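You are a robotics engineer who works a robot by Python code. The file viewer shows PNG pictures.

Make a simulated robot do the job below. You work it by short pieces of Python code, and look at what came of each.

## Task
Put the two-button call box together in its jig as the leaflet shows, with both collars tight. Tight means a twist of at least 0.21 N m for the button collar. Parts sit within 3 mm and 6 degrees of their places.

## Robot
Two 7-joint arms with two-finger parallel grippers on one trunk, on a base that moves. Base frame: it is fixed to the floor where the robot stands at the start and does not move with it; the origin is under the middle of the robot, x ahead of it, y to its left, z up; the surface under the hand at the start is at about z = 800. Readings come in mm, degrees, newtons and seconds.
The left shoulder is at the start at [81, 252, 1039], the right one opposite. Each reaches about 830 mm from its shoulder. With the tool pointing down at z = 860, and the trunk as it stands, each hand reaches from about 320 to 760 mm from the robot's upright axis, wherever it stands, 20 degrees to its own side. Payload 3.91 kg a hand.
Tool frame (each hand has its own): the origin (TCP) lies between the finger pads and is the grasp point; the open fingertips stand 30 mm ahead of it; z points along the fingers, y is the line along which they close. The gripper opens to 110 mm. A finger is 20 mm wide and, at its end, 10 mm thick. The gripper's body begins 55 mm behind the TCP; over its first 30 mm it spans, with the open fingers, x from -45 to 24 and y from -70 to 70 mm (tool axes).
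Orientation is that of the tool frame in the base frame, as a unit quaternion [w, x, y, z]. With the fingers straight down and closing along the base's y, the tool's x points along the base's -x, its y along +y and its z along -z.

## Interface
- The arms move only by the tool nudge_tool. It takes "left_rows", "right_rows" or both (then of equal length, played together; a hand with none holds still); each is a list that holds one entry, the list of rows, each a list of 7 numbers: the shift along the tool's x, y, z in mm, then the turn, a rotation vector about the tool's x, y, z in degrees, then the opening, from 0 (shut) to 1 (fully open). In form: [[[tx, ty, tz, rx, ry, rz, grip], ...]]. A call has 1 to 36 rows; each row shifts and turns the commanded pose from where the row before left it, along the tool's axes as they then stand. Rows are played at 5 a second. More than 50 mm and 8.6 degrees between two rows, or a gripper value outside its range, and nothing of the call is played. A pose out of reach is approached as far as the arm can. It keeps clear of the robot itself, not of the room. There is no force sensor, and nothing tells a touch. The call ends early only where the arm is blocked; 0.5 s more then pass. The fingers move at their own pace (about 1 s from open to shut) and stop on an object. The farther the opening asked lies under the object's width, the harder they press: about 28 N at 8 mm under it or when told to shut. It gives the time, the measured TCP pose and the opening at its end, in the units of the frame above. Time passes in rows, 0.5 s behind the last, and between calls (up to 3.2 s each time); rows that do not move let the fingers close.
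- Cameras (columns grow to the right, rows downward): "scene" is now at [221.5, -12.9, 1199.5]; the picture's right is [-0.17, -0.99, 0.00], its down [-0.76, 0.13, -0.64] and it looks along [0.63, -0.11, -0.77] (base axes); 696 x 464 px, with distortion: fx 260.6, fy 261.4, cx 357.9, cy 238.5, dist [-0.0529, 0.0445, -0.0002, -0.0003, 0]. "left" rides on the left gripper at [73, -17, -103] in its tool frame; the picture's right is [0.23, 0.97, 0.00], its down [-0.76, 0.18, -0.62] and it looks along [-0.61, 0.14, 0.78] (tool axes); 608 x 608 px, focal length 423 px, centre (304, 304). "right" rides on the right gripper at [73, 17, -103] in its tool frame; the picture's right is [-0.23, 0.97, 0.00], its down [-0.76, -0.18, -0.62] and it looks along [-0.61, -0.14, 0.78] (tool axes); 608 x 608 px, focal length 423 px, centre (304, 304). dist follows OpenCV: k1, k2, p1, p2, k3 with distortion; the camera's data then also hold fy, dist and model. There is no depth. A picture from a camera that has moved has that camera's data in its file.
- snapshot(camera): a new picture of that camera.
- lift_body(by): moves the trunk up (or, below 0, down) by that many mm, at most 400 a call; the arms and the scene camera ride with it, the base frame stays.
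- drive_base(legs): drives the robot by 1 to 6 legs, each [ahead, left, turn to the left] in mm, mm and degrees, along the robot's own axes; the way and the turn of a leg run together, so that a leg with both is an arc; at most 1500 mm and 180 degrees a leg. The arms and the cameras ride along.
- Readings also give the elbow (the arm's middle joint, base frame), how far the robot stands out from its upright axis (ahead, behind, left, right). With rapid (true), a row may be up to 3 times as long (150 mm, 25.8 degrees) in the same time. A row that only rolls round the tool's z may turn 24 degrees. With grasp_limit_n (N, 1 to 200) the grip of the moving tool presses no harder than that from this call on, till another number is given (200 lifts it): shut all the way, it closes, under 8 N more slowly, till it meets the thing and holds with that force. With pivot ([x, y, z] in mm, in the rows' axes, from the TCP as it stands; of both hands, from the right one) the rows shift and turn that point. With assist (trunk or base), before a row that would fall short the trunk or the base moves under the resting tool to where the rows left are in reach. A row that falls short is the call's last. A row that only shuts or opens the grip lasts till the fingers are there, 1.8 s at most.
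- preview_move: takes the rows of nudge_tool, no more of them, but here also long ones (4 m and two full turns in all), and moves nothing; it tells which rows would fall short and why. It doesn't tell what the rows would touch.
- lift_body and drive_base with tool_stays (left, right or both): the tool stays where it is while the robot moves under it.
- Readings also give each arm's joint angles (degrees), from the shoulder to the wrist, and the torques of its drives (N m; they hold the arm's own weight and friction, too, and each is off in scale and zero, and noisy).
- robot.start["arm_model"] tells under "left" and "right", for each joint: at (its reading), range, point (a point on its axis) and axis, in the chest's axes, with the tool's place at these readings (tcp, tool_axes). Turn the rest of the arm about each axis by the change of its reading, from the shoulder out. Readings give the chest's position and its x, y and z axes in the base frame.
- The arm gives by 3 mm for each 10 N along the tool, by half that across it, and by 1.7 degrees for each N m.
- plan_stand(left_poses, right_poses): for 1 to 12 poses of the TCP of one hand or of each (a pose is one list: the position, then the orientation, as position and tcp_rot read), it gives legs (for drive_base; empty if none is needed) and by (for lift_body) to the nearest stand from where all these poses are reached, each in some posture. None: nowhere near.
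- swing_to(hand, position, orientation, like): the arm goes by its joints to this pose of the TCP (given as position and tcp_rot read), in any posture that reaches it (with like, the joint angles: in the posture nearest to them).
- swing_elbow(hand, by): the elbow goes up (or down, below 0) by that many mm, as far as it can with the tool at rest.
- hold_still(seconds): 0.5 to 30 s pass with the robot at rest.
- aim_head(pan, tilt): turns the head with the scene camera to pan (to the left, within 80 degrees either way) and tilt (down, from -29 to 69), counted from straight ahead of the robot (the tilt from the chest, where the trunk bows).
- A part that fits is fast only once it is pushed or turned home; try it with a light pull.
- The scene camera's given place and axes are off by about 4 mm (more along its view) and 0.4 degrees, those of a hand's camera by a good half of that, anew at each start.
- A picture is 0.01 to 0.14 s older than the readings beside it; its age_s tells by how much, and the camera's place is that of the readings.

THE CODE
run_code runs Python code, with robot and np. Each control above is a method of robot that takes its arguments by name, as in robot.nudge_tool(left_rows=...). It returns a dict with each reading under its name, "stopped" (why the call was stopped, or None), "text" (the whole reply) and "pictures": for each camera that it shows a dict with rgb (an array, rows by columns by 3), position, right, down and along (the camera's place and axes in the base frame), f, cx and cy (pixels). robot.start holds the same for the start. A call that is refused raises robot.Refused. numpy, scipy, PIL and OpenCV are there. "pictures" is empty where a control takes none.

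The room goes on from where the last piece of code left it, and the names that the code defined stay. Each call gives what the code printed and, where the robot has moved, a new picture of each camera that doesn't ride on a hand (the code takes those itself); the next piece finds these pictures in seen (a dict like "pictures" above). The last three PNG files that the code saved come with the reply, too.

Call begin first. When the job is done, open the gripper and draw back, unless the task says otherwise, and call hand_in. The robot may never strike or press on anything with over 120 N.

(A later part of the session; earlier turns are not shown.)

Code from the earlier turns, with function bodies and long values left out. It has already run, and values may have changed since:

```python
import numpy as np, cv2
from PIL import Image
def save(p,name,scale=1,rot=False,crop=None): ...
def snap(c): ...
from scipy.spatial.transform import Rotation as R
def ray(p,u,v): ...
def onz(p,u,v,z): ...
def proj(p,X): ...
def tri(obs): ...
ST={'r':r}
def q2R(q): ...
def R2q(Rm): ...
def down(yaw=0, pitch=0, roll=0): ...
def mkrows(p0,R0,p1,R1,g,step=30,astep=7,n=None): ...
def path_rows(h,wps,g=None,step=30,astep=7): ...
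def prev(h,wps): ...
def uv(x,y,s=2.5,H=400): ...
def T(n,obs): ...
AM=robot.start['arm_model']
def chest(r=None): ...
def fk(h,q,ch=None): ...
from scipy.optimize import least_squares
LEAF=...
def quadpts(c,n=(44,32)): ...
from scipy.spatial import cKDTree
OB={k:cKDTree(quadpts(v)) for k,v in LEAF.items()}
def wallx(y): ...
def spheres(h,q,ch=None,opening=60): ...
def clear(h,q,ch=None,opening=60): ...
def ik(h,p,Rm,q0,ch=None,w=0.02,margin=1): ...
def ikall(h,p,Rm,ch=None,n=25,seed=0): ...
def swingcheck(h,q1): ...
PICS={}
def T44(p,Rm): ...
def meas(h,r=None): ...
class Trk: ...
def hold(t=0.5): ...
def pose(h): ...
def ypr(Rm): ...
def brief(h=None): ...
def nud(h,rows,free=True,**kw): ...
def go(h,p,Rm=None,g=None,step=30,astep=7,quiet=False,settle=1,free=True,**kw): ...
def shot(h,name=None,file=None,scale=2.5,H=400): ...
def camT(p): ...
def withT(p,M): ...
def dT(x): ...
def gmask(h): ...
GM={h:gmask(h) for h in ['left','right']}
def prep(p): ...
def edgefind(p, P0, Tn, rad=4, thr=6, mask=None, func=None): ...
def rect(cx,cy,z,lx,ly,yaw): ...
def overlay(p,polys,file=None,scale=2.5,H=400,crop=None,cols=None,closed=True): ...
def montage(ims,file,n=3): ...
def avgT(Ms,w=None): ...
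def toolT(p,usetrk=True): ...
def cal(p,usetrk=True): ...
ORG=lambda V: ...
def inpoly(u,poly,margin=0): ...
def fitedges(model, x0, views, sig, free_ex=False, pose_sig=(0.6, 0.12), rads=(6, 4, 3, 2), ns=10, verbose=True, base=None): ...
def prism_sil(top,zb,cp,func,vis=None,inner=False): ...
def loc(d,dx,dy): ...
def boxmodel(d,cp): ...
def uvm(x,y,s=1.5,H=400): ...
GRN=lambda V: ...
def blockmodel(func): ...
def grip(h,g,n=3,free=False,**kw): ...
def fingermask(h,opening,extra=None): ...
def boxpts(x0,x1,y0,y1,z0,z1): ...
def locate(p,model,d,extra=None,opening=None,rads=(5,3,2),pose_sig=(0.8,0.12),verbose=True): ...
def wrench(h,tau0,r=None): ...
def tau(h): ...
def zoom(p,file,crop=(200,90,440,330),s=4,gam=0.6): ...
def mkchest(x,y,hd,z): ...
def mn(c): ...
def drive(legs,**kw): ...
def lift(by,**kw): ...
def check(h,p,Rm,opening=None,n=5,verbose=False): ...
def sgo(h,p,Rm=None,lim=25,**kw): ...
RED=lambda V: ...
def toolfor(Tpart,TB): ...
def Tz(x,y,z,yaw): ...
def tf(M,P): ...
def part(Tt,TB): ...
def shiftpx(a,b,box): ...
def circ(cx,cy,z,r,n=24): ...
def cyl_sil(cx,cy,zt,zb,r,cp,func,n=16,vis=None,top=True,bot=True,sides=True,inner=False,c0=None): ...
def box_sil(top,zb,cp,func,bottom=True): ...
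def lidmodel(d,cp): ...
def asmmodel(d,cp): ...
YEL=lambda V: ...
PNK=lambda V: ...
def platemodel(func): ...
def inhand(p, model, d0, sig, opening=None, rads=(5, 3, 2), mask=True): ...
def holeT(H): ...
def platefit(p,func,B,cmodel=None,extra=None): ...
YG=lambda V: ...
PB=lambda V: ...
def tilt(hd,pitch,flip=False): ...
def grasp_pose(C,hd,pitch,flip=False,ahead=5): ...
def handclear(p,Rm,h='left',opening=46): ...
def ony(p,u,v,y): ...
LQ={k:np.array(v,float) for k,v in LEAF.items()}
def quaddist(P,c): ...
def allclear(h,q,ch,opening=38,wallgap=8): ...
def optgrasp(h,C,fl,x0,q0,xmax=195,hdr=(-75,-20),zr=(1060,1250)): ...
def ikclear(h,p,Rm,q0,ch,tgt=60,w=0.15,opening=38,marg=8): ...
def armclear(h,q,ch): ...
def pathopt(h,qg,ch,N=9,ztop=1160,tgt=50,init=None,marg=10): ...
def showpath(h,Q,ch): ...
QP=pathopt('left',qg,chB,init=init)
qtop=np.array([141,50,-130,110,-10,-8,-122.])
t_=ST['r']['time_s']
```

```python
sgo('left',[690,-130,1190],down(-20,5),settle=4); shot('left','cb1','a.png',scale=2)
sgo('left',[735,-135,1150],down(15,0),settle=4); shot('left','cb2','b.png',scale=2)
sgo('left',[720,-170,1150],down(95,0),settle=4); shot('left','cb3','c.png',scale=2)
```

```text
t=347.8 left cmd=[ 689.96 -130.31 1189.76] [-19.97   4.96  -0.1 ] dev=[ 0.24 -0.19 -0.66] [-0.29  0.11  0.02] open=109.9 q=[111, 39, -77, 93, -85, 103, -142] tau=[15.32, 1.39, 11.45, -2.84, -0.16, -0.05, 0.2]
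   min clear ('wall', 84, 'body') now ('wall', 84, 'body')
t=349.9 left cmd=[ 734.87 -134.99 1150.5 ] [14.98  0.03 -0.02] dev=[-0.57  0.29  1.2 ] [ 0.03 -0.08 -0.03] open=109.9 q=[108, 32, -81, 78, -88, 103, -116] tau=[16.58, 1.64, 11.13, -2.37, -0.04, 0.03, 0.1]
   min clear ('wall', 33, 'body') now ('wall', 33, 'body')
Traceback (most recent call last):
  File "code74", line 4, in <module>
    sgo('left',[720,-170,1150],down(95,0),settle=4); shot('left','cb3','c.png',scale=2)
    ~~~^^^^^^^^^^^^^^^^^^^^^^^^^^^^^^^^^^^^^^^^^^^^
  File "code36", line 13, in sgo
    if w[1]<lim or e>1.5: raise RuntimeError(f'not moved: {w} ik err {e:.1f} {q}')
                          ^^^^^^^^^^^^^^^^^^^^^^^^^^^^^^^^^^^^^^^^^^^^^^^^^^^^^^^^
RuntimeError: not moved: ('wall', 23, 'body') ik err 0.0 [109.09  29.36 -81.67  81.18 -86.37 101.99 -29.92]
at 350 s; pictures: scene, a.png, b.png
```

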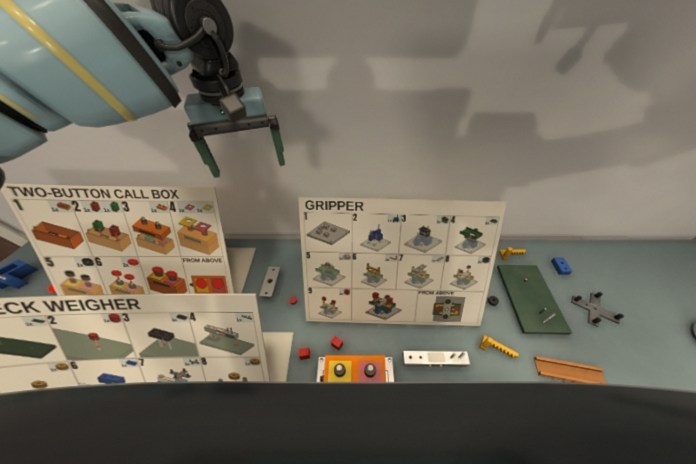

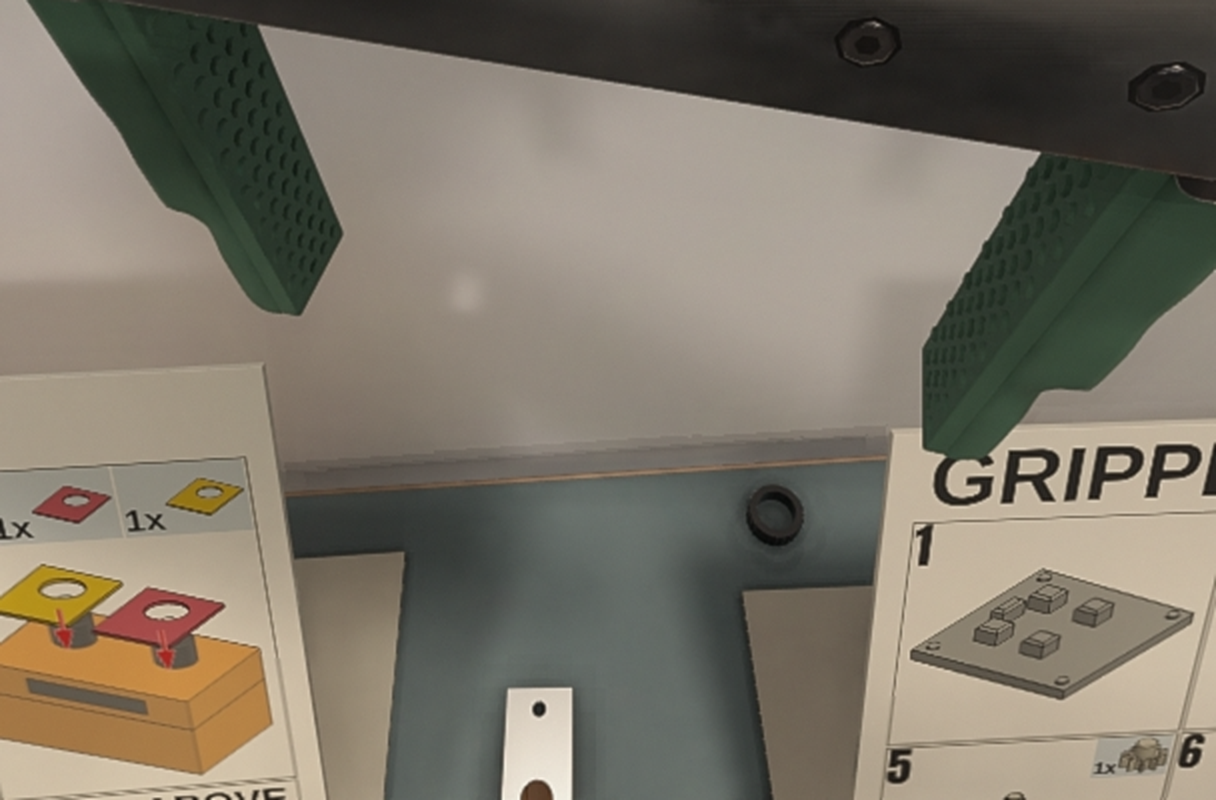

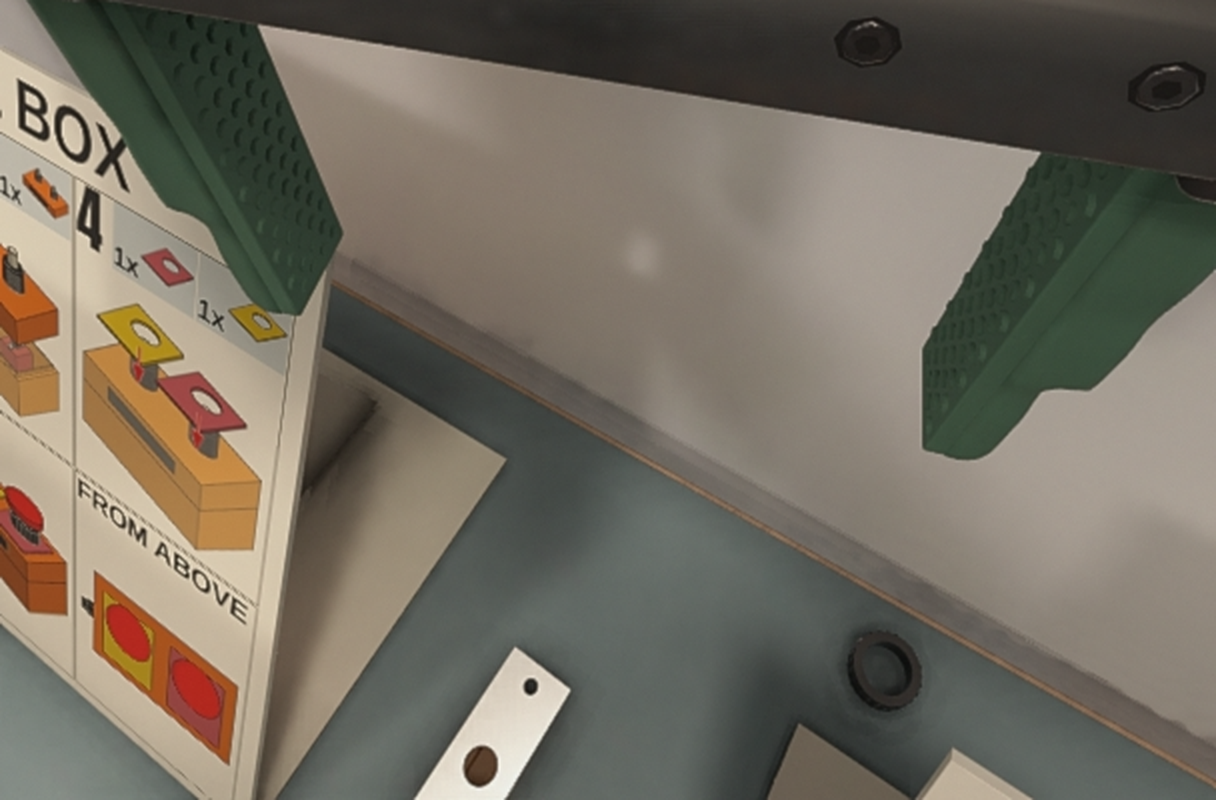

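```python
c0,c1,c2=[cal(PICS[k]) for k in ('cb0','cb1','cb2')]
U=lambda x,y:uvm(x,y,2)
T('cb tr',[(c0,*U(470,469)),(c1,*U(261,366))])
T('gl tl',[(c0,*U(891,521)),(c1,*U(893,431)),(c2,*U(948,757))])
T('gl foot',[(c0,*U(767,727)),(c1,*U(743,591)),(c2,*U(799,724))])
T('cb foot',[(c1,*U(404,551)),(c2,*U(505,460))])
T('bar hole',[(c1,*U(539,709)),(c2,*U(531,687))]);T('bar',[(c1,*U(508,688)),(c2,*U(515,647))])
T('shadow',[(c0,*U(868,450)),(c1,*U(868,278))]);T('shadow',[(c0,*U(868,450)),(c1,*U(868,278)),(c2,*U(1150,497))])
print('edge',onz(c2,*U(335,282),800),onz(c2,*U(1215,787),800),onz(c1,*U(290,495),800),onz(c1,*U(880,456),800))
DARK=lambda V:-V.mean(-1)*1.7
def ringmodel(d,cp): return cyl_sil(d['cx'],d['cy'],d['zt'],d['zb'],d['r'],cp,DARK,n=16)
X=T('collar',[(c0,*U(789,660)),(c1,*U(775,515)),(c2,*U(884,670))])
CBd,CC,_,dp,_=fitedges(ringmodel,dict(cx=X[0],cy=X[1],zt=812,zb=800,r=15),[PICS[k] for k in ('cb0','cb1','cb2')],dict(zb=0.7,zt=3),rads=(4,3,2),pose_sig=(0.8,0.15))
ims=[]
for c in CC:
    u=proj(c,[X])[0].astype(int);ims.append(overlay(c,[np.array(s[:2]) for s in ringmodel(CBd,c['position'])],scale=6,crop=(u[0]-45,u[1]-45,u[0]+45,u[1]+45)))
montage(ims,'m.png',3)
S7=shot('scene');S=spheres('left',ST['r']['left_joint angles'],opening=110)
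im=np.array(Image.fromarray(S7['rgb']).resize((1392,928),Image.LANCZOS))
for s in S:
    v=s[:3]-S7['position'];dist=np.linalg.norm(v)
    if v@S7['along']<60: continue
    e1=np.cross(v,[0,0,1]);e1/=np.linalg.norm(e1);e2=np.cross(v/dist,e1);aa=np.linspace(0,2*np.pi,30)
    P=s[:3]+s[3]*(np.outer(np.cos(aa),e1)+np.outer(np.sin(aa),e2))
    if ((P-S7['position'])@S7['along']).min()<60: continue
    cv2.polylines(im,[np.clip(proj(S7,P)*2,-3000,3000).astype(np.int32)],True,(255,255,0),1,cv2.LINE_AA)
for k,c in LEAF.items():
    c=np.array(c,float);P=np.concatenate([np.linspace(c[i],c[(i+1)%4],20) for i in range(4)]);cv2.polylines(im,[(proj(S7,P)*2).astype(np.int32)],True,(0,255,255),1,cv2.LINE_AA)
Image.fromarray(im).save('s.png')
```

```text
cb tr [ 752.19  -36.42 1065.6 ] [0.54 0.78]
gl tl [ 712.   -220.05 1062.71] [0.12 0.9  1.63]
gl foot [ 754.14 -224.03  796.12] [0.24 0.91 0.88]
cb foot [796.62 -37.23 797.  ] [1.01 1.06]
bar hole [ 708.49 -107.77  804.14] [0.96 1.1 ]
bar [718.79 -93.01 807.49] [0.89 1.01]
shadow [ 842.19 -287.76  954.94] [2.62 3.32]
shadow [ 859.49 -300.37  932.7 ] [2.43 3.56 1.11]
edge [842.28 118.27 800.  ] [ 816.49 -394.39  800.  ] [836.65  30.5  800.  ] [ 821.05 -324.96  800.  ]
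collar [ 793.2  -251.82  798.96] [0.33 0.63 0.91]
n [18, 18, 16] med|e| 0.09 cx=790.99±0.95 cy=-250.00±0.88 zt=809.98±1.51 zb=800.06±0.68 r=16.15±0.26
at 350 s; pictures: m.png, s.png
```

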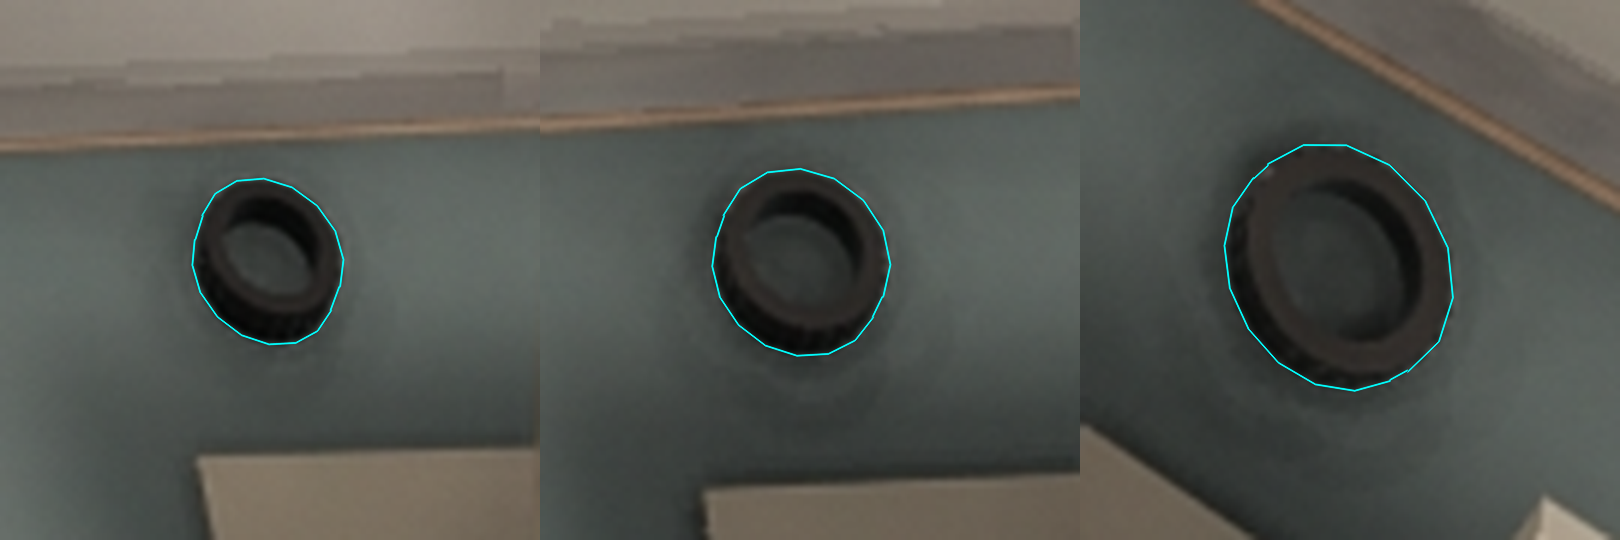

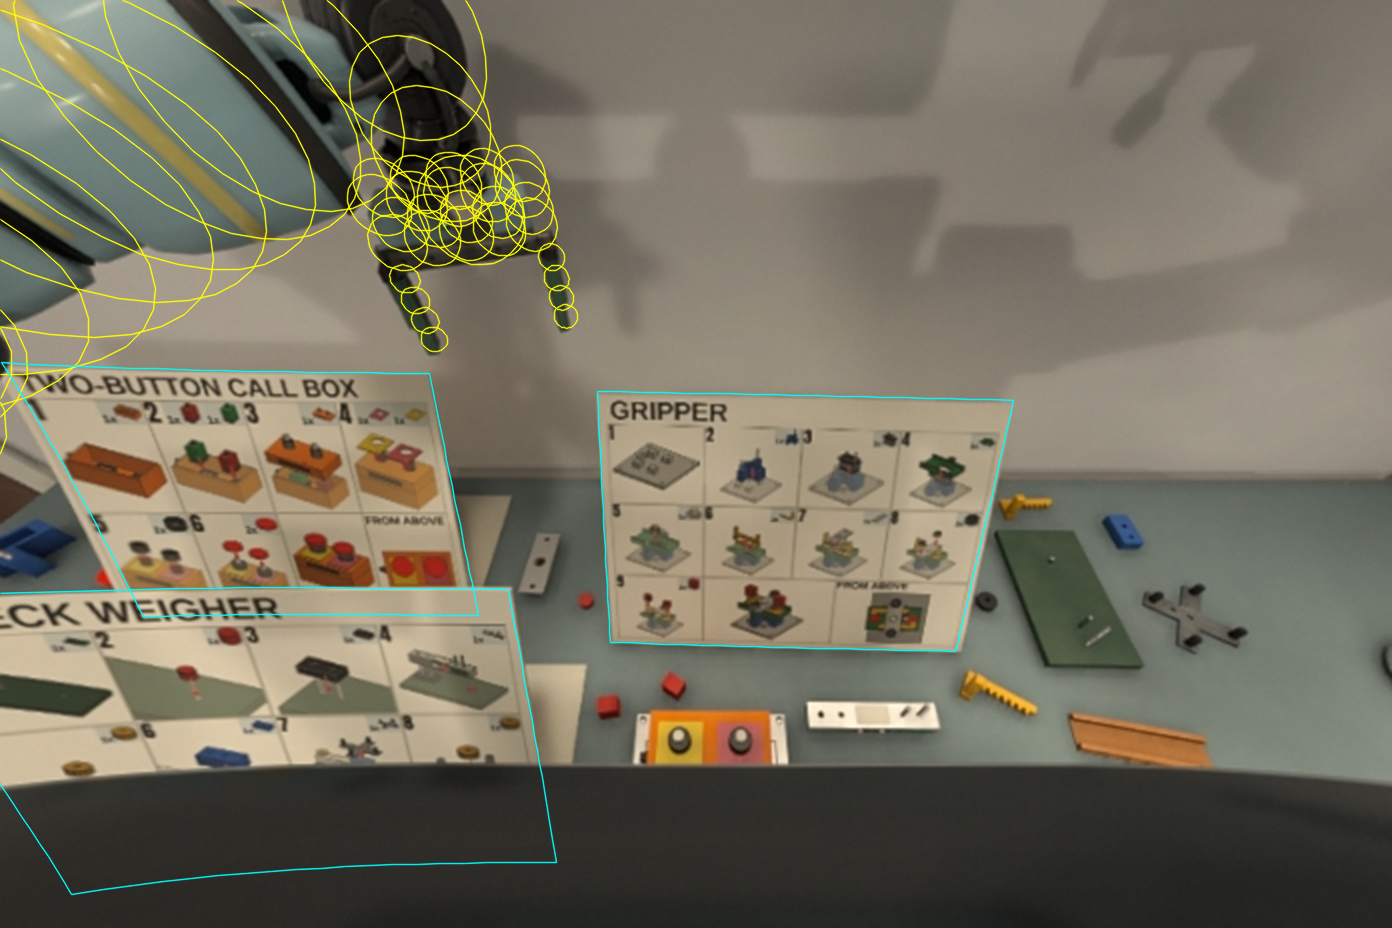

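```python
LEAF['cb']=[(623,390,795),(604,-30,795),(753,-37,1067),(774,382,1067)];LEAF['gl']=[(563,-202,795),(533,-624,795),(683,-637,1067),(714,-218,1067)]
for k in LEAF: OB[k]=cKDTree(quadpts(LEAF[k]));LQ[k]=np.array(LEAF[k],float)
def wallx(y): return 833+10+0.046*(y+58)
CB=np.array([791.3,-250.3,800]);chB=chest()
rg=np.array(AM['left']['range'])
def f(x):
    q=x[:7];p,Rm=grasp_pose(CB,x[7],x[8],True);t,Rt,_,_=fk('left',q,chB);c=allclear('left',q,chB,wallgap=5)
    return np.r_[(t-p)*20,R.from_matrix(Rm.as_matrix().T@Rt).as_rotvec()*6000,np.maximum(0,45-c)**2/20]
s=least_squares(f,[99,20,-134,76,-24,-8,-48,-48,45],bounds=(np.r_[rg[:,0]+10,-70,30],np.r_[rg[:,1]-10,-20,55]),max_nfev=150)
print(s.x);qg=s.x[:7];HDB,PTB=s.x[7:];pB,RB_=grasp_pose(CB,HDB,PTB,True);showpath('left',[qg],chB)
def pathopt(h,qg,ch,N=10,ztop=1160,tgt=48,init=None,marg=10):
    rg=np.array(AM[h]['range'])
    tg,Rg,_,_=fk(h,qg,ch);tip0=tg+Rg@[0,0,30]
    dz=np.linspace(0,1,N+1)[1:]**1.5*(ztop-tip0[2])
    def f(x):
        Q=np.r_[[qg],x.reshape(N,7)];out=[];pt,pR=tg,Rg;TT=[tg]
        for i in range(1,N+1):
            t,Rt,_,_=fk(h,Q[i],ch);tip=t+Rt@[0,0,30];TT.append(t)
            c=allclear(h,Q[i],ch,wallgap=5)
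            out+=[np.maximum(0,tgt-c)**2/25,[(tip[2]-tip0[2]-dz[i-1])*2],(Q[i]-Q[i-1])*np.array([1,1,1,1,.6,.6,.6])*0.6,(t-pt)[:2]*0.3,R.from_matrix(pR.T@Rt).as_rotvec(degrees=True)*1.2]
            if i<=2: out.append(R.from_matrix(Rg.T@Rt).as_rotvec(degrees=True)*10/i**2)
            pt,pR=t,Rt
        out.append(np.diff(TT,2,axis=0).ravel()*0.8)
        return np.concatenate(out)
    lo=np.tile(rg[:,0]+marg,N);hi=np.tile(rg[:,1]-marg,N)
    x0=np.clip(init.ravel(),lo+.1,hi-.1)
    s=least_squares(f,x0,bounds=(lo,hi),max_nfev=35);return np.r_[[qg],s.x.reshape(N,7)]
init=np.array([[np.interp(k/10*9,np.arange(10),QP[:,j]) for j in range(7)] for k in range(1,11)])
QP2=pathopt('left',qg,chB,init=init);showpath('left',QP2,chB)
```

```text
[  98.1    18.72 -137.     70.63   81.98    0.56 -157.61  -50.36   43.5 ]
[  98.   19. -137.   71.   82.    1. -158.] tcp [ 781. -238.  831.] hd -50 pitch 43 y_z -0.0 {'cw': (46, 'fore'), 'cb': (33, 'fore'), 'gl': (31, 'wrist'), 'wall': (14, 'finger')} [ 538.    8. 1188.]
[  98.   19. -137.   71.   82.    1. -158.] tcp [ 781. -238.  831.] hd -50 pitch 43 y_z -0.0 {'cw': (46, 'fore'), 'cb': (33, 'fore'), 'gl': (31, 'wrist'), 'wall': (14, 'finger')} [ 538.    8. 1188.]
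[  99.   23. -134.   75.   65.   -2. -145.] tcp [ 777. -222.  843.] hd -50 pitch 43 y_z -0.01 {'cw': (45, 'fore'), 'cb': (29, 'fore'), 'gl': (35, 'body'), 'wall': (20, 'finger')} [ 532.   34. 1194.]
[ 100.   28. -130.   80.   51.  -10. -137.] tcp [ 781. -202.  862.] hd -43 pitch 42 y_z -0.09 {'cw': (47, 'fore'), 'cb': (32, 'wrist'), 'gl': (31, 'body'), 'wall': (16, 'finger')} [ 525.   55. 1202.]
[ 104.   31. -131.   86.   45.  -14. -136.] tcp [ 780. -182.  887.] hd -38 pitch 42 y_z -0.2 {'cw': (56, 'fore'), 'cb': (29, 'wrist'), 'gl': (29, 'body'), 'wall': (17, 'finger')} [ 519.   74. 1223.]
[ 108.   37. -132.   93.   40.  -12. -135.] tcp [ 760. -169.  919.] hd -43 pitch 45 y_z -0.21 {'cw': (57, 'fore'), 'cb': (29, 'body'), 'gl': (31, 'body'), 'wall': (37, 'finger')} [ 502.  106. 1244.]
[ 112.   44. -129.  109.   26.  -28. -133.] tcp [ 724. -160.  957.] hd -33 pitch 46 y_z -0.4 {'cw': (42, 'fore'), 'cb': (29, 'body'), 'gl': (33, 'cam'), 'wall': (73, 'finger')} [ 480.  138. 1258.]
[ 117.   49. -128.  117.   32.  -34. -139.] tcp [ 701. -149.  994.] hd -30 pitch 46 y_z -0.42 {'cw': (51, 'fore'), 'cb': (41, 'body'), 'gl': (43, 'finger'), 'wall': (95, 'finger')} [ 459.  161. 1275.]
[ 122.   54. -127.  123.   37.  -38. -144.] tcp [ 687. -140. 1035.] hd -29 pitch 47 y_z -0.44 {'cw': (64, 'body'), 'cb': (66, 'body'), 'gl': (44, 'finger'), 'wall': (110, 'finger')} [ 437.  180. 1289.]
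[ 127.   57. -124.  128.   44.  -41. -148.] tcp [ 677. -135. 1080.] hd -28 pitch 49 y_z -0.45 {'cw': (63, 'body'), 'cb': (91, 'finger'), 'gl': (58, 'finger'), 'wall': (120, 'finger')} [ 417.  193. 1302.]
[ 132.   60. -121.  130.   51.  -44. -151.] tcp [ 670. -132. 1128.] hd -27 pitch 51 y_z -0.47 {'cw': (85, 'body'), 'cb': (108, 'finger'), 'gl': (78, 'finger'), 'wall': (128, 'finger')} [ 399.  203. 1315.]
[ 137.   62. -118.  132.   58.  -47. -155.] tcp [ 664. -129. 1178.] hd -26 pitch 53 y_z -0.49 {'cw': (116, 'body'), 'cb': (140, 'finger'), 'gl': (111, 'finger'), 'wall': (134, 'finger')} [ 384.  209. 1328.]
at 350 s; pictures: none, as the robot has not moved
```

```python
WPB=[(fk('left',q,chB)[0],R.from_matrix(fk('left',q,chB)[1]),fk('left',q,chB)[2][3]) for q in QP2]
def stat(h,op=None):
    q=ST['r'][h+'_joint angles'];c=clear(h,q,opening=ST['r'][h+'_opening'])
    print('   elbow',ST['r'][h+'_elbow'],{k:v for k,v in c.items()});return c
def elbow(h,by):
    r=robot.swing_elbow(hand=h,by=by);ST['r']=r
    print('   swing_elbow',by,r['stopped'],r[h+'_elbow'],[round(x) for x in r[h+'_joint angles']],'dev',meas(h)[0]-pose(h)[0],[l for l in r['text'].split('\n') if 'elbow' in l and not l.startswith(('left_','right_'))])
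sgo('left',[640,-120,1220],down(15,0),settle=0,g=42/110)
sgo('left',[640,-120,1230],down(120,0),settle=0)
p,Rm,eb=WPB[-1]
sgo('left',p+[0,0,20],Rm,settle=2);stat('left');print(eb)
```

```text
t=351.2 left cmd=[ 640.05 -119.98 1219.29] [15.    0.05  0.04] dev=[ 0.05 -0.12 -2.59] [ 0.09 -0.17  0.06] open=41.6 q=[122, 42, -86, 99, -73, 104, -103] tau=[14.13, -1.04, 11.64, -5.09, 0.05, 0.06, 0.08]
   min clear ('wall', 62, 'body') now ('wall', 138, 'body')
t=354.8 left cmd=[ 640.23 -119.93 1229.98] [120.04  -0.02   0.01] dev=[ 0.97  0.43 -0.18] [-0.14 -0.04  0.21] open=41.6 q=[131, 42, -96, 98, -68, 100, 0] tau=[13.24, -1.62, 11.05, -5.86, -0.17, -0.07, 0.1]
   min clear ('wall', 105, 'cam') now ('wall', 104, 'cam')
t=357.0 left cmd=[ 664.33 -129.25 1197.89] [101.85 -39.4  -38.91] dev=[ 1.67 -0.95  1.61] [-0.13  0.15 -0.15] open=41.6 q=[119, 64, -94, 130, -117, 57, 16] tau=[10.45, -0.92, 11.06, -4.82, -0.66, -0.44, 0.09]
   min clear ('wall', 122, 'cam') now ('gl', 126, 'finger')
   elbow [392.0, 214.2, 1288.5] {'cw': (136, 'body'), 'cb': (156, 'finger'), 'gl': (126, 'finger'), 'wall': (131, 'finger'), 'table': (382, 'upper')}
[ 384.06  208.95 1327.87]
at 357 s; pictures: scene
```

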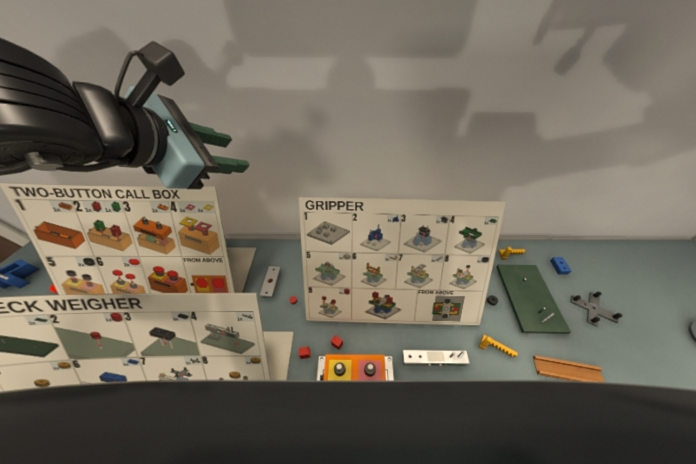

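```python
elbow('left',55);stat('left')
for i in (11,10,9):
    p,Rm,eb=WPB[i]
    sgo('left',p,Rm,settle=0,step=25);stat('left');print('   plan',eb)
    d=eb[2]-ST['r']['left_elbow'][2]
    if d>6: elbow('left',float(d+5))
```

```text
swing_elbow 55 None [379.5, 208.0, 1344.5] [142, 61, -120, 130, -117, 46, 23] dev [ 2.07 -0.45  1.11] []
   elbow [379.5, 208.0, 1344.5] {'cw': (135, 'body'), 'cb': (155, 'finger'), 'gl': (126, 'finger'), 'wall': (131, 'finger'), 'table': (381, 'upper')}
Traceback (most recent call last):
  File "code78", line 4, in <module>
    p,Rm,eb=WPB[i]
            ~~~^^^
IndexError: list index out of range
at 358 s; pictures: scene
```

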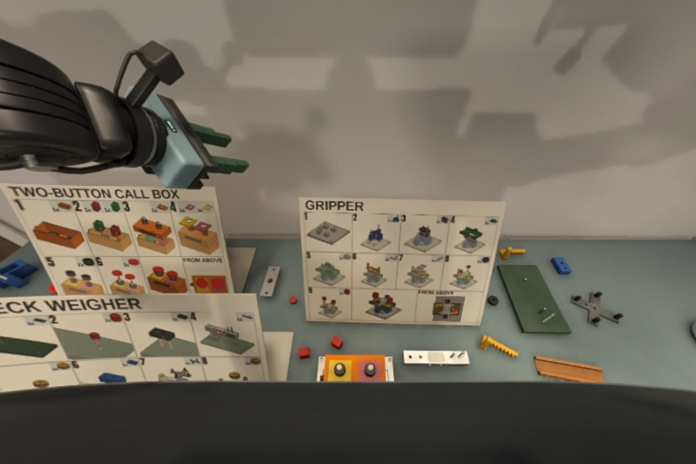

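```python
for i in (10,9,8):
    p,Rm,eb=WPB[i]
    sgo('left',p,Rm,settle=0,step=25);stat('left');print('   plan',eb)
    d=eb[2]-ST['r']['left_elbow'][2]
    if d>6: elbow('left',float(d+5))
a=shot('left',None,'a.png',scale=1.5)
```

```text
t=359.1 left cmd=[ 664.13 -129.13 1177.83] [101.87 -39.39 -38.88] dev=[ 0.77 -0.27  1.57] [-0.17  0.32 -0.14] open=41.6 q=[141, 61, -122, 131, -121, 46, 26] tau=[10.7, -3.79, 10.78, -5.49, -0.62, -0.42, 0.07]
   min clear ('gl', 110, 'finger') now ('gl', 113, 'finger')
   elbow [382.8, 206.4, 1338.9] {'cw': (120, 'body'), 'cb': (142, 'finger'), 'gl': (113, 'finger'), 'wall': (132, 'finger'), 'table': (367, 'body')}
   plan [ 384.06  208.95 1327.87]
t=360.2 left cmd=[ 670.03 -131.33 1127.87] [102.55 -38.1  -36.51] dev=[0.77 1.13 0.33] [ 0.05 -0.13 -0.28] open=41.6 q=[134, 60, -124, 130, -130, 43, 29] tau=[10.84, -2.87, 11.27, -3.94, -0.61, -0.26, 0.16]
   min clear ('gl', 78, 'finger') now ('gl', 80, 'finger')
   elbow [397.8, 203.2, 1322.0] {'cw': (86, 'body'), 'cb': (106, 'finger'), 'gl': (80, 'finger'), 'wall': (126, 'finger'), 'table': (318, 'body')}
   plan [ 399.42  202.87 1315.27]
t=361.1 left cmd=[ 676.96 -134.83 1080.15] [103.03 -37.06 -34.45] dev=[0.24 0.03 1.45] [-0.02 -0.09 -0.03] open=41.6 q=[126, 58, -122, 128, -136, 42, 31] tau=[11.27, -2.03, 11.04, -3.09, -0.76, -0.34, 0.19]
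   min clear ('gl', 58, 'finger') now ('gl', 59, 'finger')
   elbow [420.4, 193.6, 1298.0] {'cw': (63, 'body'), 'cb': (90, 'finger'), 'gl': (59, 'finger'), 'wall': (119, 'finger'), 'table': (275, 'body')}
   plan [ 417.    193.49 1302.41]
at 361 s; pictures: scene, a.png
```

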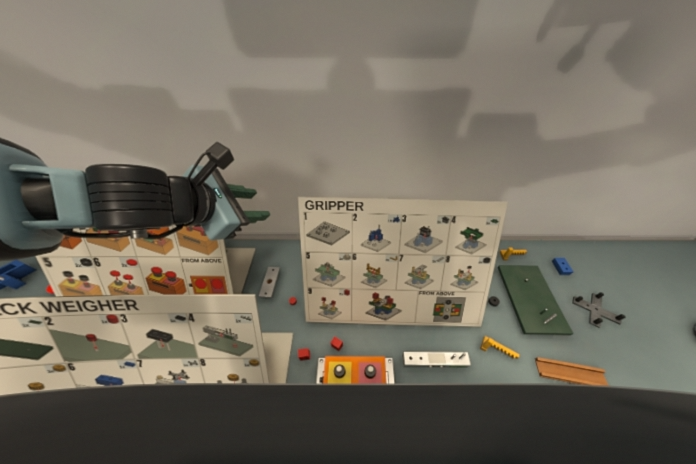

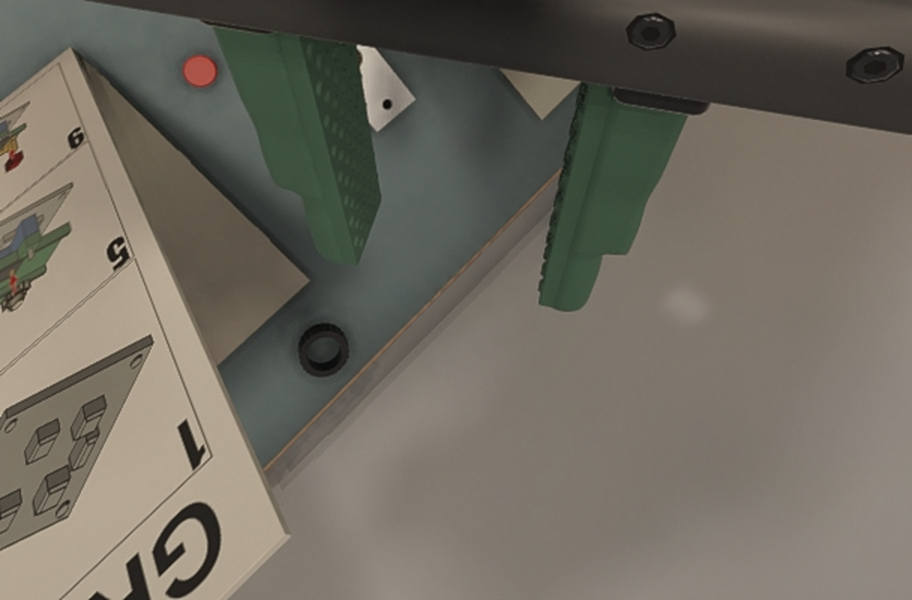

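```python
cur=8
def stepto(i,lim=15,settle=0):
    global cur
    d=WPB[cur][2][2]+8-ST['r']['left_elbow'][2]
    if d>5: elbow('left',float(d))
    p,Rm,eb=WPB[i]
    sgo('left',p,Rm,settle=settle,step=15,astep=4,lim=lim);c=stat('left');print('   plan',eb);cur=i
    assert min(v[0] for k,v in c.items() if k!='wall')>15
for i in (7,6,5): stepto(i,settle=3 if i==5 else 0)
a=shot('left','cb5','a.png',scale=1.5)
```

```text
swing_elbow 12.40508008237498 None [417.8, 193.6, 1302.5] [127, 57, -125, 128, -136, 41, 32] dev [-0.16  1.33  0.95] []
t=363.1 left cmd=[ 686.62 -139.96 1035.16] [103.2  -36.16 -32.8 ] dev=[0.38 0.86 1.44] [-0.01  0.17 -0.17] open=41.6 q=[118, 55, -122, 123, -141, 39, 33] tau=[12.34, -0.75, 11.47, -2.36, -0.65, -0.29, 0.17]
   min clear ('gl', 43, 'finger') now ('gl', 43, 'finger')
   elbow [436.0, 185.5, 1278.5] {'cw': (64, 'body'), 'cb': (66, 'body'), 'gl': (43, 'finger'), 'wall': (109, 'finger'), 'table': (232, 'body')}
   plan [ 437.04  179.7  1289.27]
   swing_elbow 18.76814402214586 None [441.3, 177.9, 1296.2] [124, 53, -129, 124, -143, 37, 38] dev [0.38 0.96 1.54] []
t=365.0 left cmd=[ 700.93 -148.84  993.79] [103.37 -35.95 -31.42] dev=[-1.43 -0.66  0.51] [ 0.17 -0.16  0.09] open=41.6 q=[110, 52, -120, 118, -146, 37, 34] tau=[12.7, 0.16, 11.63, -1.99, -0.75, -0.22, 0.23]
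   min clear ('gl', 40, 'finger') now ('gl', 40, 'finger')
   elbow [453.0, 171.1, 1250.9] {'cw': (45, 'fore'), 'cb': (43, 'body'), 'gl': (40, 'finger'), 'wall': (96, 'finger'), 'table': (192, 'body')}
   plan [ 458.97  160.74 1274.95]
   swing_elbow 32.04822896208566 None [462.0, 152.3, 1286.9] [120, 47, -133, 118, -151, 33, 46] dev [-1.73 -0.36  0.71] []
t=367.3 left cmd=[ 723.4  -159.98  956.8 ] [103.65 -37.34 -30.  ] dev=[-0.8   0.88  0.9 ] [-0.1   0.02  0.04] open=41.6 q=[107, 47, -122, 110, -150, 31, 39] tau=[13.31, 1.11, 11.5, -2.15, -0.67, -0.3, 0.21]
   min clear ('cb', 29, 'body') now ('cb', 30, 'body')
   elbow [469.6, 151.4, 1237.4] {'cw': (37, 'fore'), 'cb': (30, 'body'), 'gl': (35, 'cam'), 'wall': (72, 'finger'), 'table': (156, 'body')}
   plan [ 479.99  138.17 1257.81]
at 367 s; pictures: scene, a.png
```

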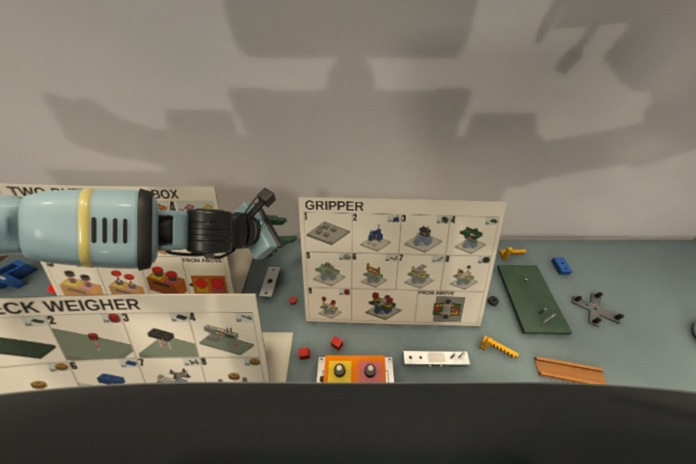

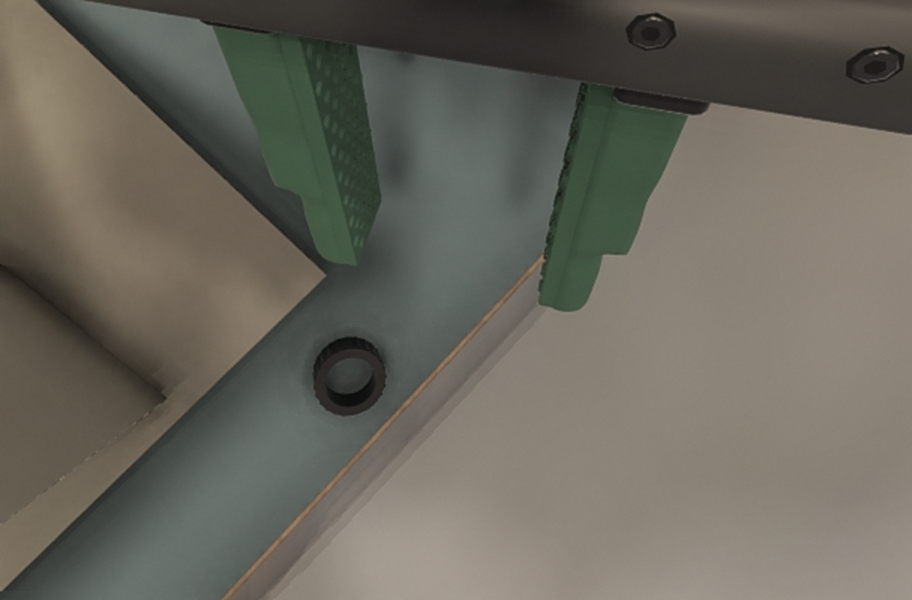

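```python
def ikfix(h,p,Rm,q0,j,val,ch=None):
    Rm=Rm.as_matrix()
    def f(q):
        t,Rt,_,_=fk(h,q,ch);return np.r_[t-p,R.from_matrix(Rm.T@Rt).as_rotvec()*300,(q[j]-val)*5,0.002*(q-q0)]
    return least_squares(f,q0).x
for j3 in (-128,-120,-112):
    q=np.array(ST['r']['left_joint angles'])
    for i in (4,3,2,1,0):
        q=ikfix('left',WPB[i][0],WPB[i][1],q,2,j3);print(j3,i,q.round(),{k:v for k,v in clear('left',q,opening=42).items() if k in LEAF},fk('left',q)[2][3].round())
```

```text
-128 4 [ 106.   39. -128.   93. -135.   13.   37.] {'cw': (53, 'fore'), 'cb': (29, 'body'), 'gl': (31, 'body')} [ 499.  113. 1234.]
-128 3 [ 103.   32. -128.   86. -133.   16.   40.] {'cw': (53, 'fore'), 'cb': (29, 'wrist'), 'gl': (29, 'body')} [ 517.   79. 1217.]
-128 2 [  99.   28. -128.   80. -127.   11.   40.] {'cw': (44, 'fore'), 'cb': (32, 'wrist'), 'gl': (31, 'body')} [ 524.   59. 1197.]
-128 1 [  96.   25. -128.   75. -105.    6.   21.] {'cw': (37, 'fore'), 'cb': (28, 'fore'), 'gl': (35, 'body')} [ 527.   44. 1182.]
-128 0 [  94.   22. -128.   71.  -94.    5.   11.] {'cw': (32, 'fore'), 'cb': (30, 'fore'), 'gl': (31, 'wrist')} [ 531.   26. 1170.]
-120 4 [ 101.   41. -120.   93. -127.   17.   24.] {'cw': (42, 'fore'), 'cb': (29, 'body'), 'gl': (31, 'body')} [ 491.  124. 1213.]
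-120 3 [  98.   35. -120.   86. -128.   20.   29.] {'cw': (40, 'fore'), 'cb': (29, 'wrist'), 'gl': (29, 'body')} [ 509.   91. 1197.]
-120 2 [  95.   31. -120.   80. -120.   15.   28.] {'cw': (32, 'fore'), 'cb': (32, 'wrist'), 'gl': (31, 'body')} [ 516.   71. 1179.]
-120 1 [  92.   28. -120.   75. -103.   10.   13.] {'cw': (22, 'fore'), 'cb': (26, 'fore'), 'gl': (35, 'body')} [ 519.   56. 1164.]
-120 0 [  90.   24. -120.   71.  -97.   10.    8.] {'cw': (19, 'fore'), 'cb': (27, 'fore'), 'gl': (31, 'wrist')} [ 523.   37. 1153.]
-112 4 [  96.   43. -112.   93. -123.   21.   16.] {'cw': (30, 'fore'), 'cb': (29, 'body'), 'gl': (31, 'body')} [ 483.  132. 1193.]
-112 3 [  93.   36. -112.   86. -126.   23.   21.] {'cw': (26, 'fore'), 'cb': (29, 'wrist'), 'gl': (29, 'body')} [ 501.  100. 1177.]
-112 2 [  90.   33. -112.   80. -118.   19.   20.] {'cw': (16, 'fore'), 'cb': (32, 'wrist'), 'gl': (31, 'body')} [ 508.   80. 1160.]
-112 1 [  88.   30. -112.   75. -104.   15.    8.] {'cw': (8, 'fore'), 'cb': (25, 'fore'), 'gl': (35, 'body')} [ 511.   65. 1146.]
-112 0 [  86.   26. -112.   71. -100.   14.    5.] {'cw': (3, 'fore'), 'cb': (26, 'fore'), 'gl': (31, 'wrist')} [ 515.   46. 1136.]
at 367 s; pictures: none, as the robot has not moved
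```

```python
for i in (4,3,2):
    stepto(i,settle=4 if i<4 else 0,lim=12)
    if i<4: shot('left',f'cb{9-i}')
    assert ST['r']['left_joint angles'][2]<-115
vs=[PICS[k] for k in ('cb2','cb5','cb6','cb7')]
oldm=GM['left'];GM['left']=fingermask('left',42)
PICS['cb2']['usemask']=False
CBd,CC,_,dp,_=fitedges(ringmodel,CBd,vs,dict(zb=0.7,zt=3),rads=(6,3,2),pose_sig=(0.8,0.15));GM['left']=oldm;print(dp)
c=CC[-1];overlay(c,[np.array(s[:2]) for s in ringmodel(CBd,c['position'])],'a.png',scale=2)
```

```text
swing_elbow 28.410493297599714 None [478.3, 140.4, 1254.5] [113, 44, -129, 110, -154, 29, 48] dev [-0.8   0.98  1.  ] []
t=369.6 left cmd=[ 759.74 -168.69  918.67] [113.49 -42.56 -16.38] dev=[-0.34  0.19  1.23] [-0.14  0.24 -0.03] open=41.6 q=[104, 40, -125, 94, -129, 15, 30] tau=[14.84, 0.43, 11.04, -3.34, -0.27, -0.6, 0.1]
   min clear ('cb', 18, 'body') now ('cb', 29, 'body')
   elbow [494.1, 117.2, 1227.7] {'cw': (49, 'fore'), 'cb': (29, 'body'), 'gl': (31, 'body'), 'wall': (36, 'finger'), 'table': (127, 'body')}
   plan [ 502.41  106.15 1243.77]
   swing_elbow 24.07435726306221 None [506.6, 109.7, 1242.9] [109, 37, -132, 94, -139, 12, 43] dev [0.16 0.39 0.63] []
t=372.0 left cmd=[ 780.05 -181.64  887.04] [118.45 -39.66 -15.37] dev=[ 0.25 -0.06 -0.04] [-0.09  0.06 -0.05] open=41.6 q=[102, 33, -126, 86, -131, 16, 36] tau=[15.8, 2.02, 10.32, -3.36, -0.36, -0.42, 0.17]
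   min clear ('wall', 16, 'finger') now ('wall', 15, 'finger')
   elbow [516.5, 83.6, 1211.6] {'cw': (50, 'fore'), 'cb': (28, 'wrist'), 'gl': (30, 'body'), 'wall': (15, 'finger'), 'table': (98, 'body')}
   plan [ 518.87   74.31 1222.89]
   swing_elbow 19.294273893369336 None [524.2, 73.1, 1225.9] [104, 31, -131, 86, -136, 14, 45] dev [0.55 0.74 1.46] []
t=374.2 left cmd=[ 781.11 -202.43  861.61] [126.29 -41.83  -6.96] dev=[ 0.59  0.33 -0.01] [-0.01  0.17 -0.32] open=41.6 q=[100, 28, -129, 80, -127, 10, 41] tau=[16.28, 2.22, 9.65, -3.71, -0.24, -0.44, 0.18]
   min clear ('wall', 15, 'finger') now ('wall', 15, 'finger')
   elbow [526.0, 58.1, 1200.4] {'cw': (47, 'fore'), 'cb': (31, 'wrist'), 'gl': (32, 'body'), 'wall': (15, 'finger'), 'table': (78, 'body')}
   plan [ 525.14   55.41 1201.68]
n [16, 22, 24, 27] med|e| 0.19 cx=792.73±0.50 cy=-251.02±0.55 zt=810.72±1.05 zb=799.95±0.67 r=16.12±0.17
[[-0.58 -0.1  -0.11  0.03 -0.13 -0.04]
 [ 0.4   0.13 -0.   -0.01  0.04 -0.01]
 [-0.15 -0.25 -0.12  0.01 -0.01  0.01]
 [-0.47  0.53 -0.15 -0.02 -0.02  0.01]]
at 374 s; pictures: scene, a.png
```

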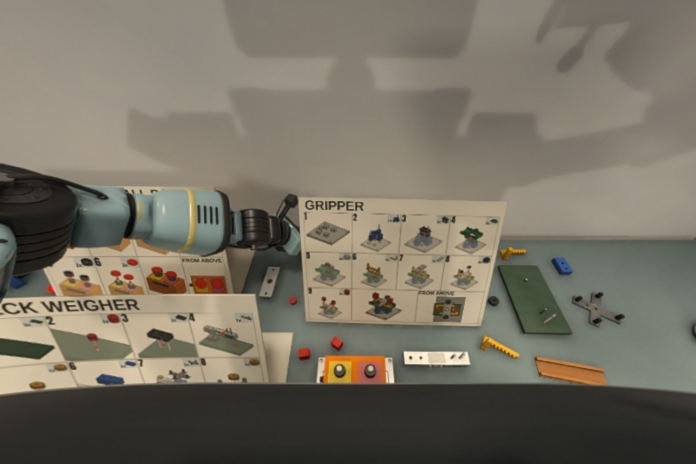

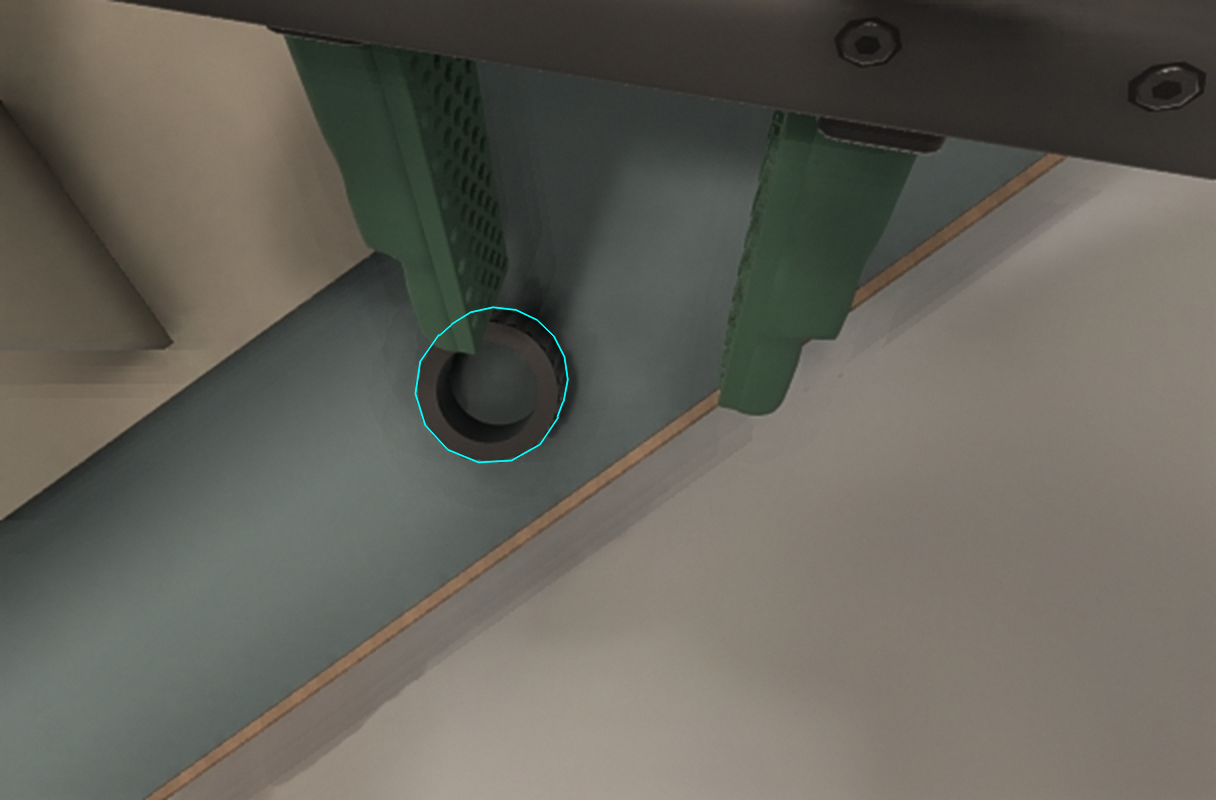

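```python
CB=np.array([792.7,-251.0,800]);pB,RB_=grasp_pose(CB,HDB,PTB,True,ahead=5.5)
u=np.array([np.cos(np.radians(HDB)),np.sin(np.radians(HDB)),0])
elbow('left',10)
sgo('left',pB-16*u+[0,0,17],RB_,step=10,astep=3,lim=8,settle=3);stat('left');t0=tau('left');a=shot('left','cb8')
Tt,c=locate(a,ringmodel,CBd);off=Tt[:3,3]-pose('left')[0]
if ST['r']['left_joint angles'][2]>-128: elbow('left',15)
sgo('left',pB-off*0.7+[0,0,0.5],RB_,step=5,lim=5,settle=4);stat('left');print(wrench('left',t0));b=shot('left','cb9')
Tt,c=locate(b,ringmodel,CBd);print(np.linalg.inv(Tt)@[*CB[:2],806,1])
overlay(c,[np.array(s[:2]) for s in ringmodel(CBd,c['position'])],'a.png',scale=2)
```

```text
swing_elbow 10 None [528.0, 52.2, 1206.5] [101, 27, -132, 80, -131, 8, 48] dev [ 0.59  0.43 -0.51] []
t=376.2 left cmd=[ 772.95 -227.24  847.6 ] [129.65 -43.48   0.01] dev=[-1.15  0.64 -0.1 ] [0.03 0.02 0.15] open=41.6 q=[100, 23, -134, 77, -127, 3, 48] tau=[16.31, 2.01, 8.9, -4.36, -0.18, -0.47, 0.13]
   min clear ('wall', 16, 'finger') now ('wall', 23, 'finger')
   elbow [533.2, 34.9, 1197.5] {'cw': (46, 'fore'), 'cb': (34, 'fore'), 'gl': (29, 'body'), 'wall': (23, 'finger'), 'table': (66, 'body')}
n [29] med|e| 0.41 dummy=0.00±1.00
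tool by vision [ 771.64 -226.47  847.49] [129.74 -43.4   -0.02] minus cmd [-1.31  0.77 -0.11]
t=378.1 left cmd=[ 783.99 -240.42  831.24] [129.66 -43.5    0.04] dev=[-1.79 -1.88  0.16] [0.06 0.02 0.17] open=41.6 q=[98, 18, -137, 70, -124, 0, 49] tau=[16.89, 2.0, 8.08, -5.02, -0.09, -0.44, 0.13]
   min clear ('wall', 10, 'finger') now ('wall', 11, 'finger')
   elbow [536.5, 5.5, 1188.8] {'cw': (47, 'fore'), 'cb': (34, 'fore'), 'gl': (29, 'wrist'), 'wall': (11, 'finger'), 'table': (50, 'body')}
[0.47 0.58 0.11]
n [23] med|e| 0.33 dummy=0.00±1.00
tool by vision [ 782.36 -240.98  831.65] [129.71 -43.43   0.02] minus cmd [-1.63 -0.56  0.42]
[-7.24 -1.56 28.47  1.  ]
at 378 s; pictures: scene, a.png
```

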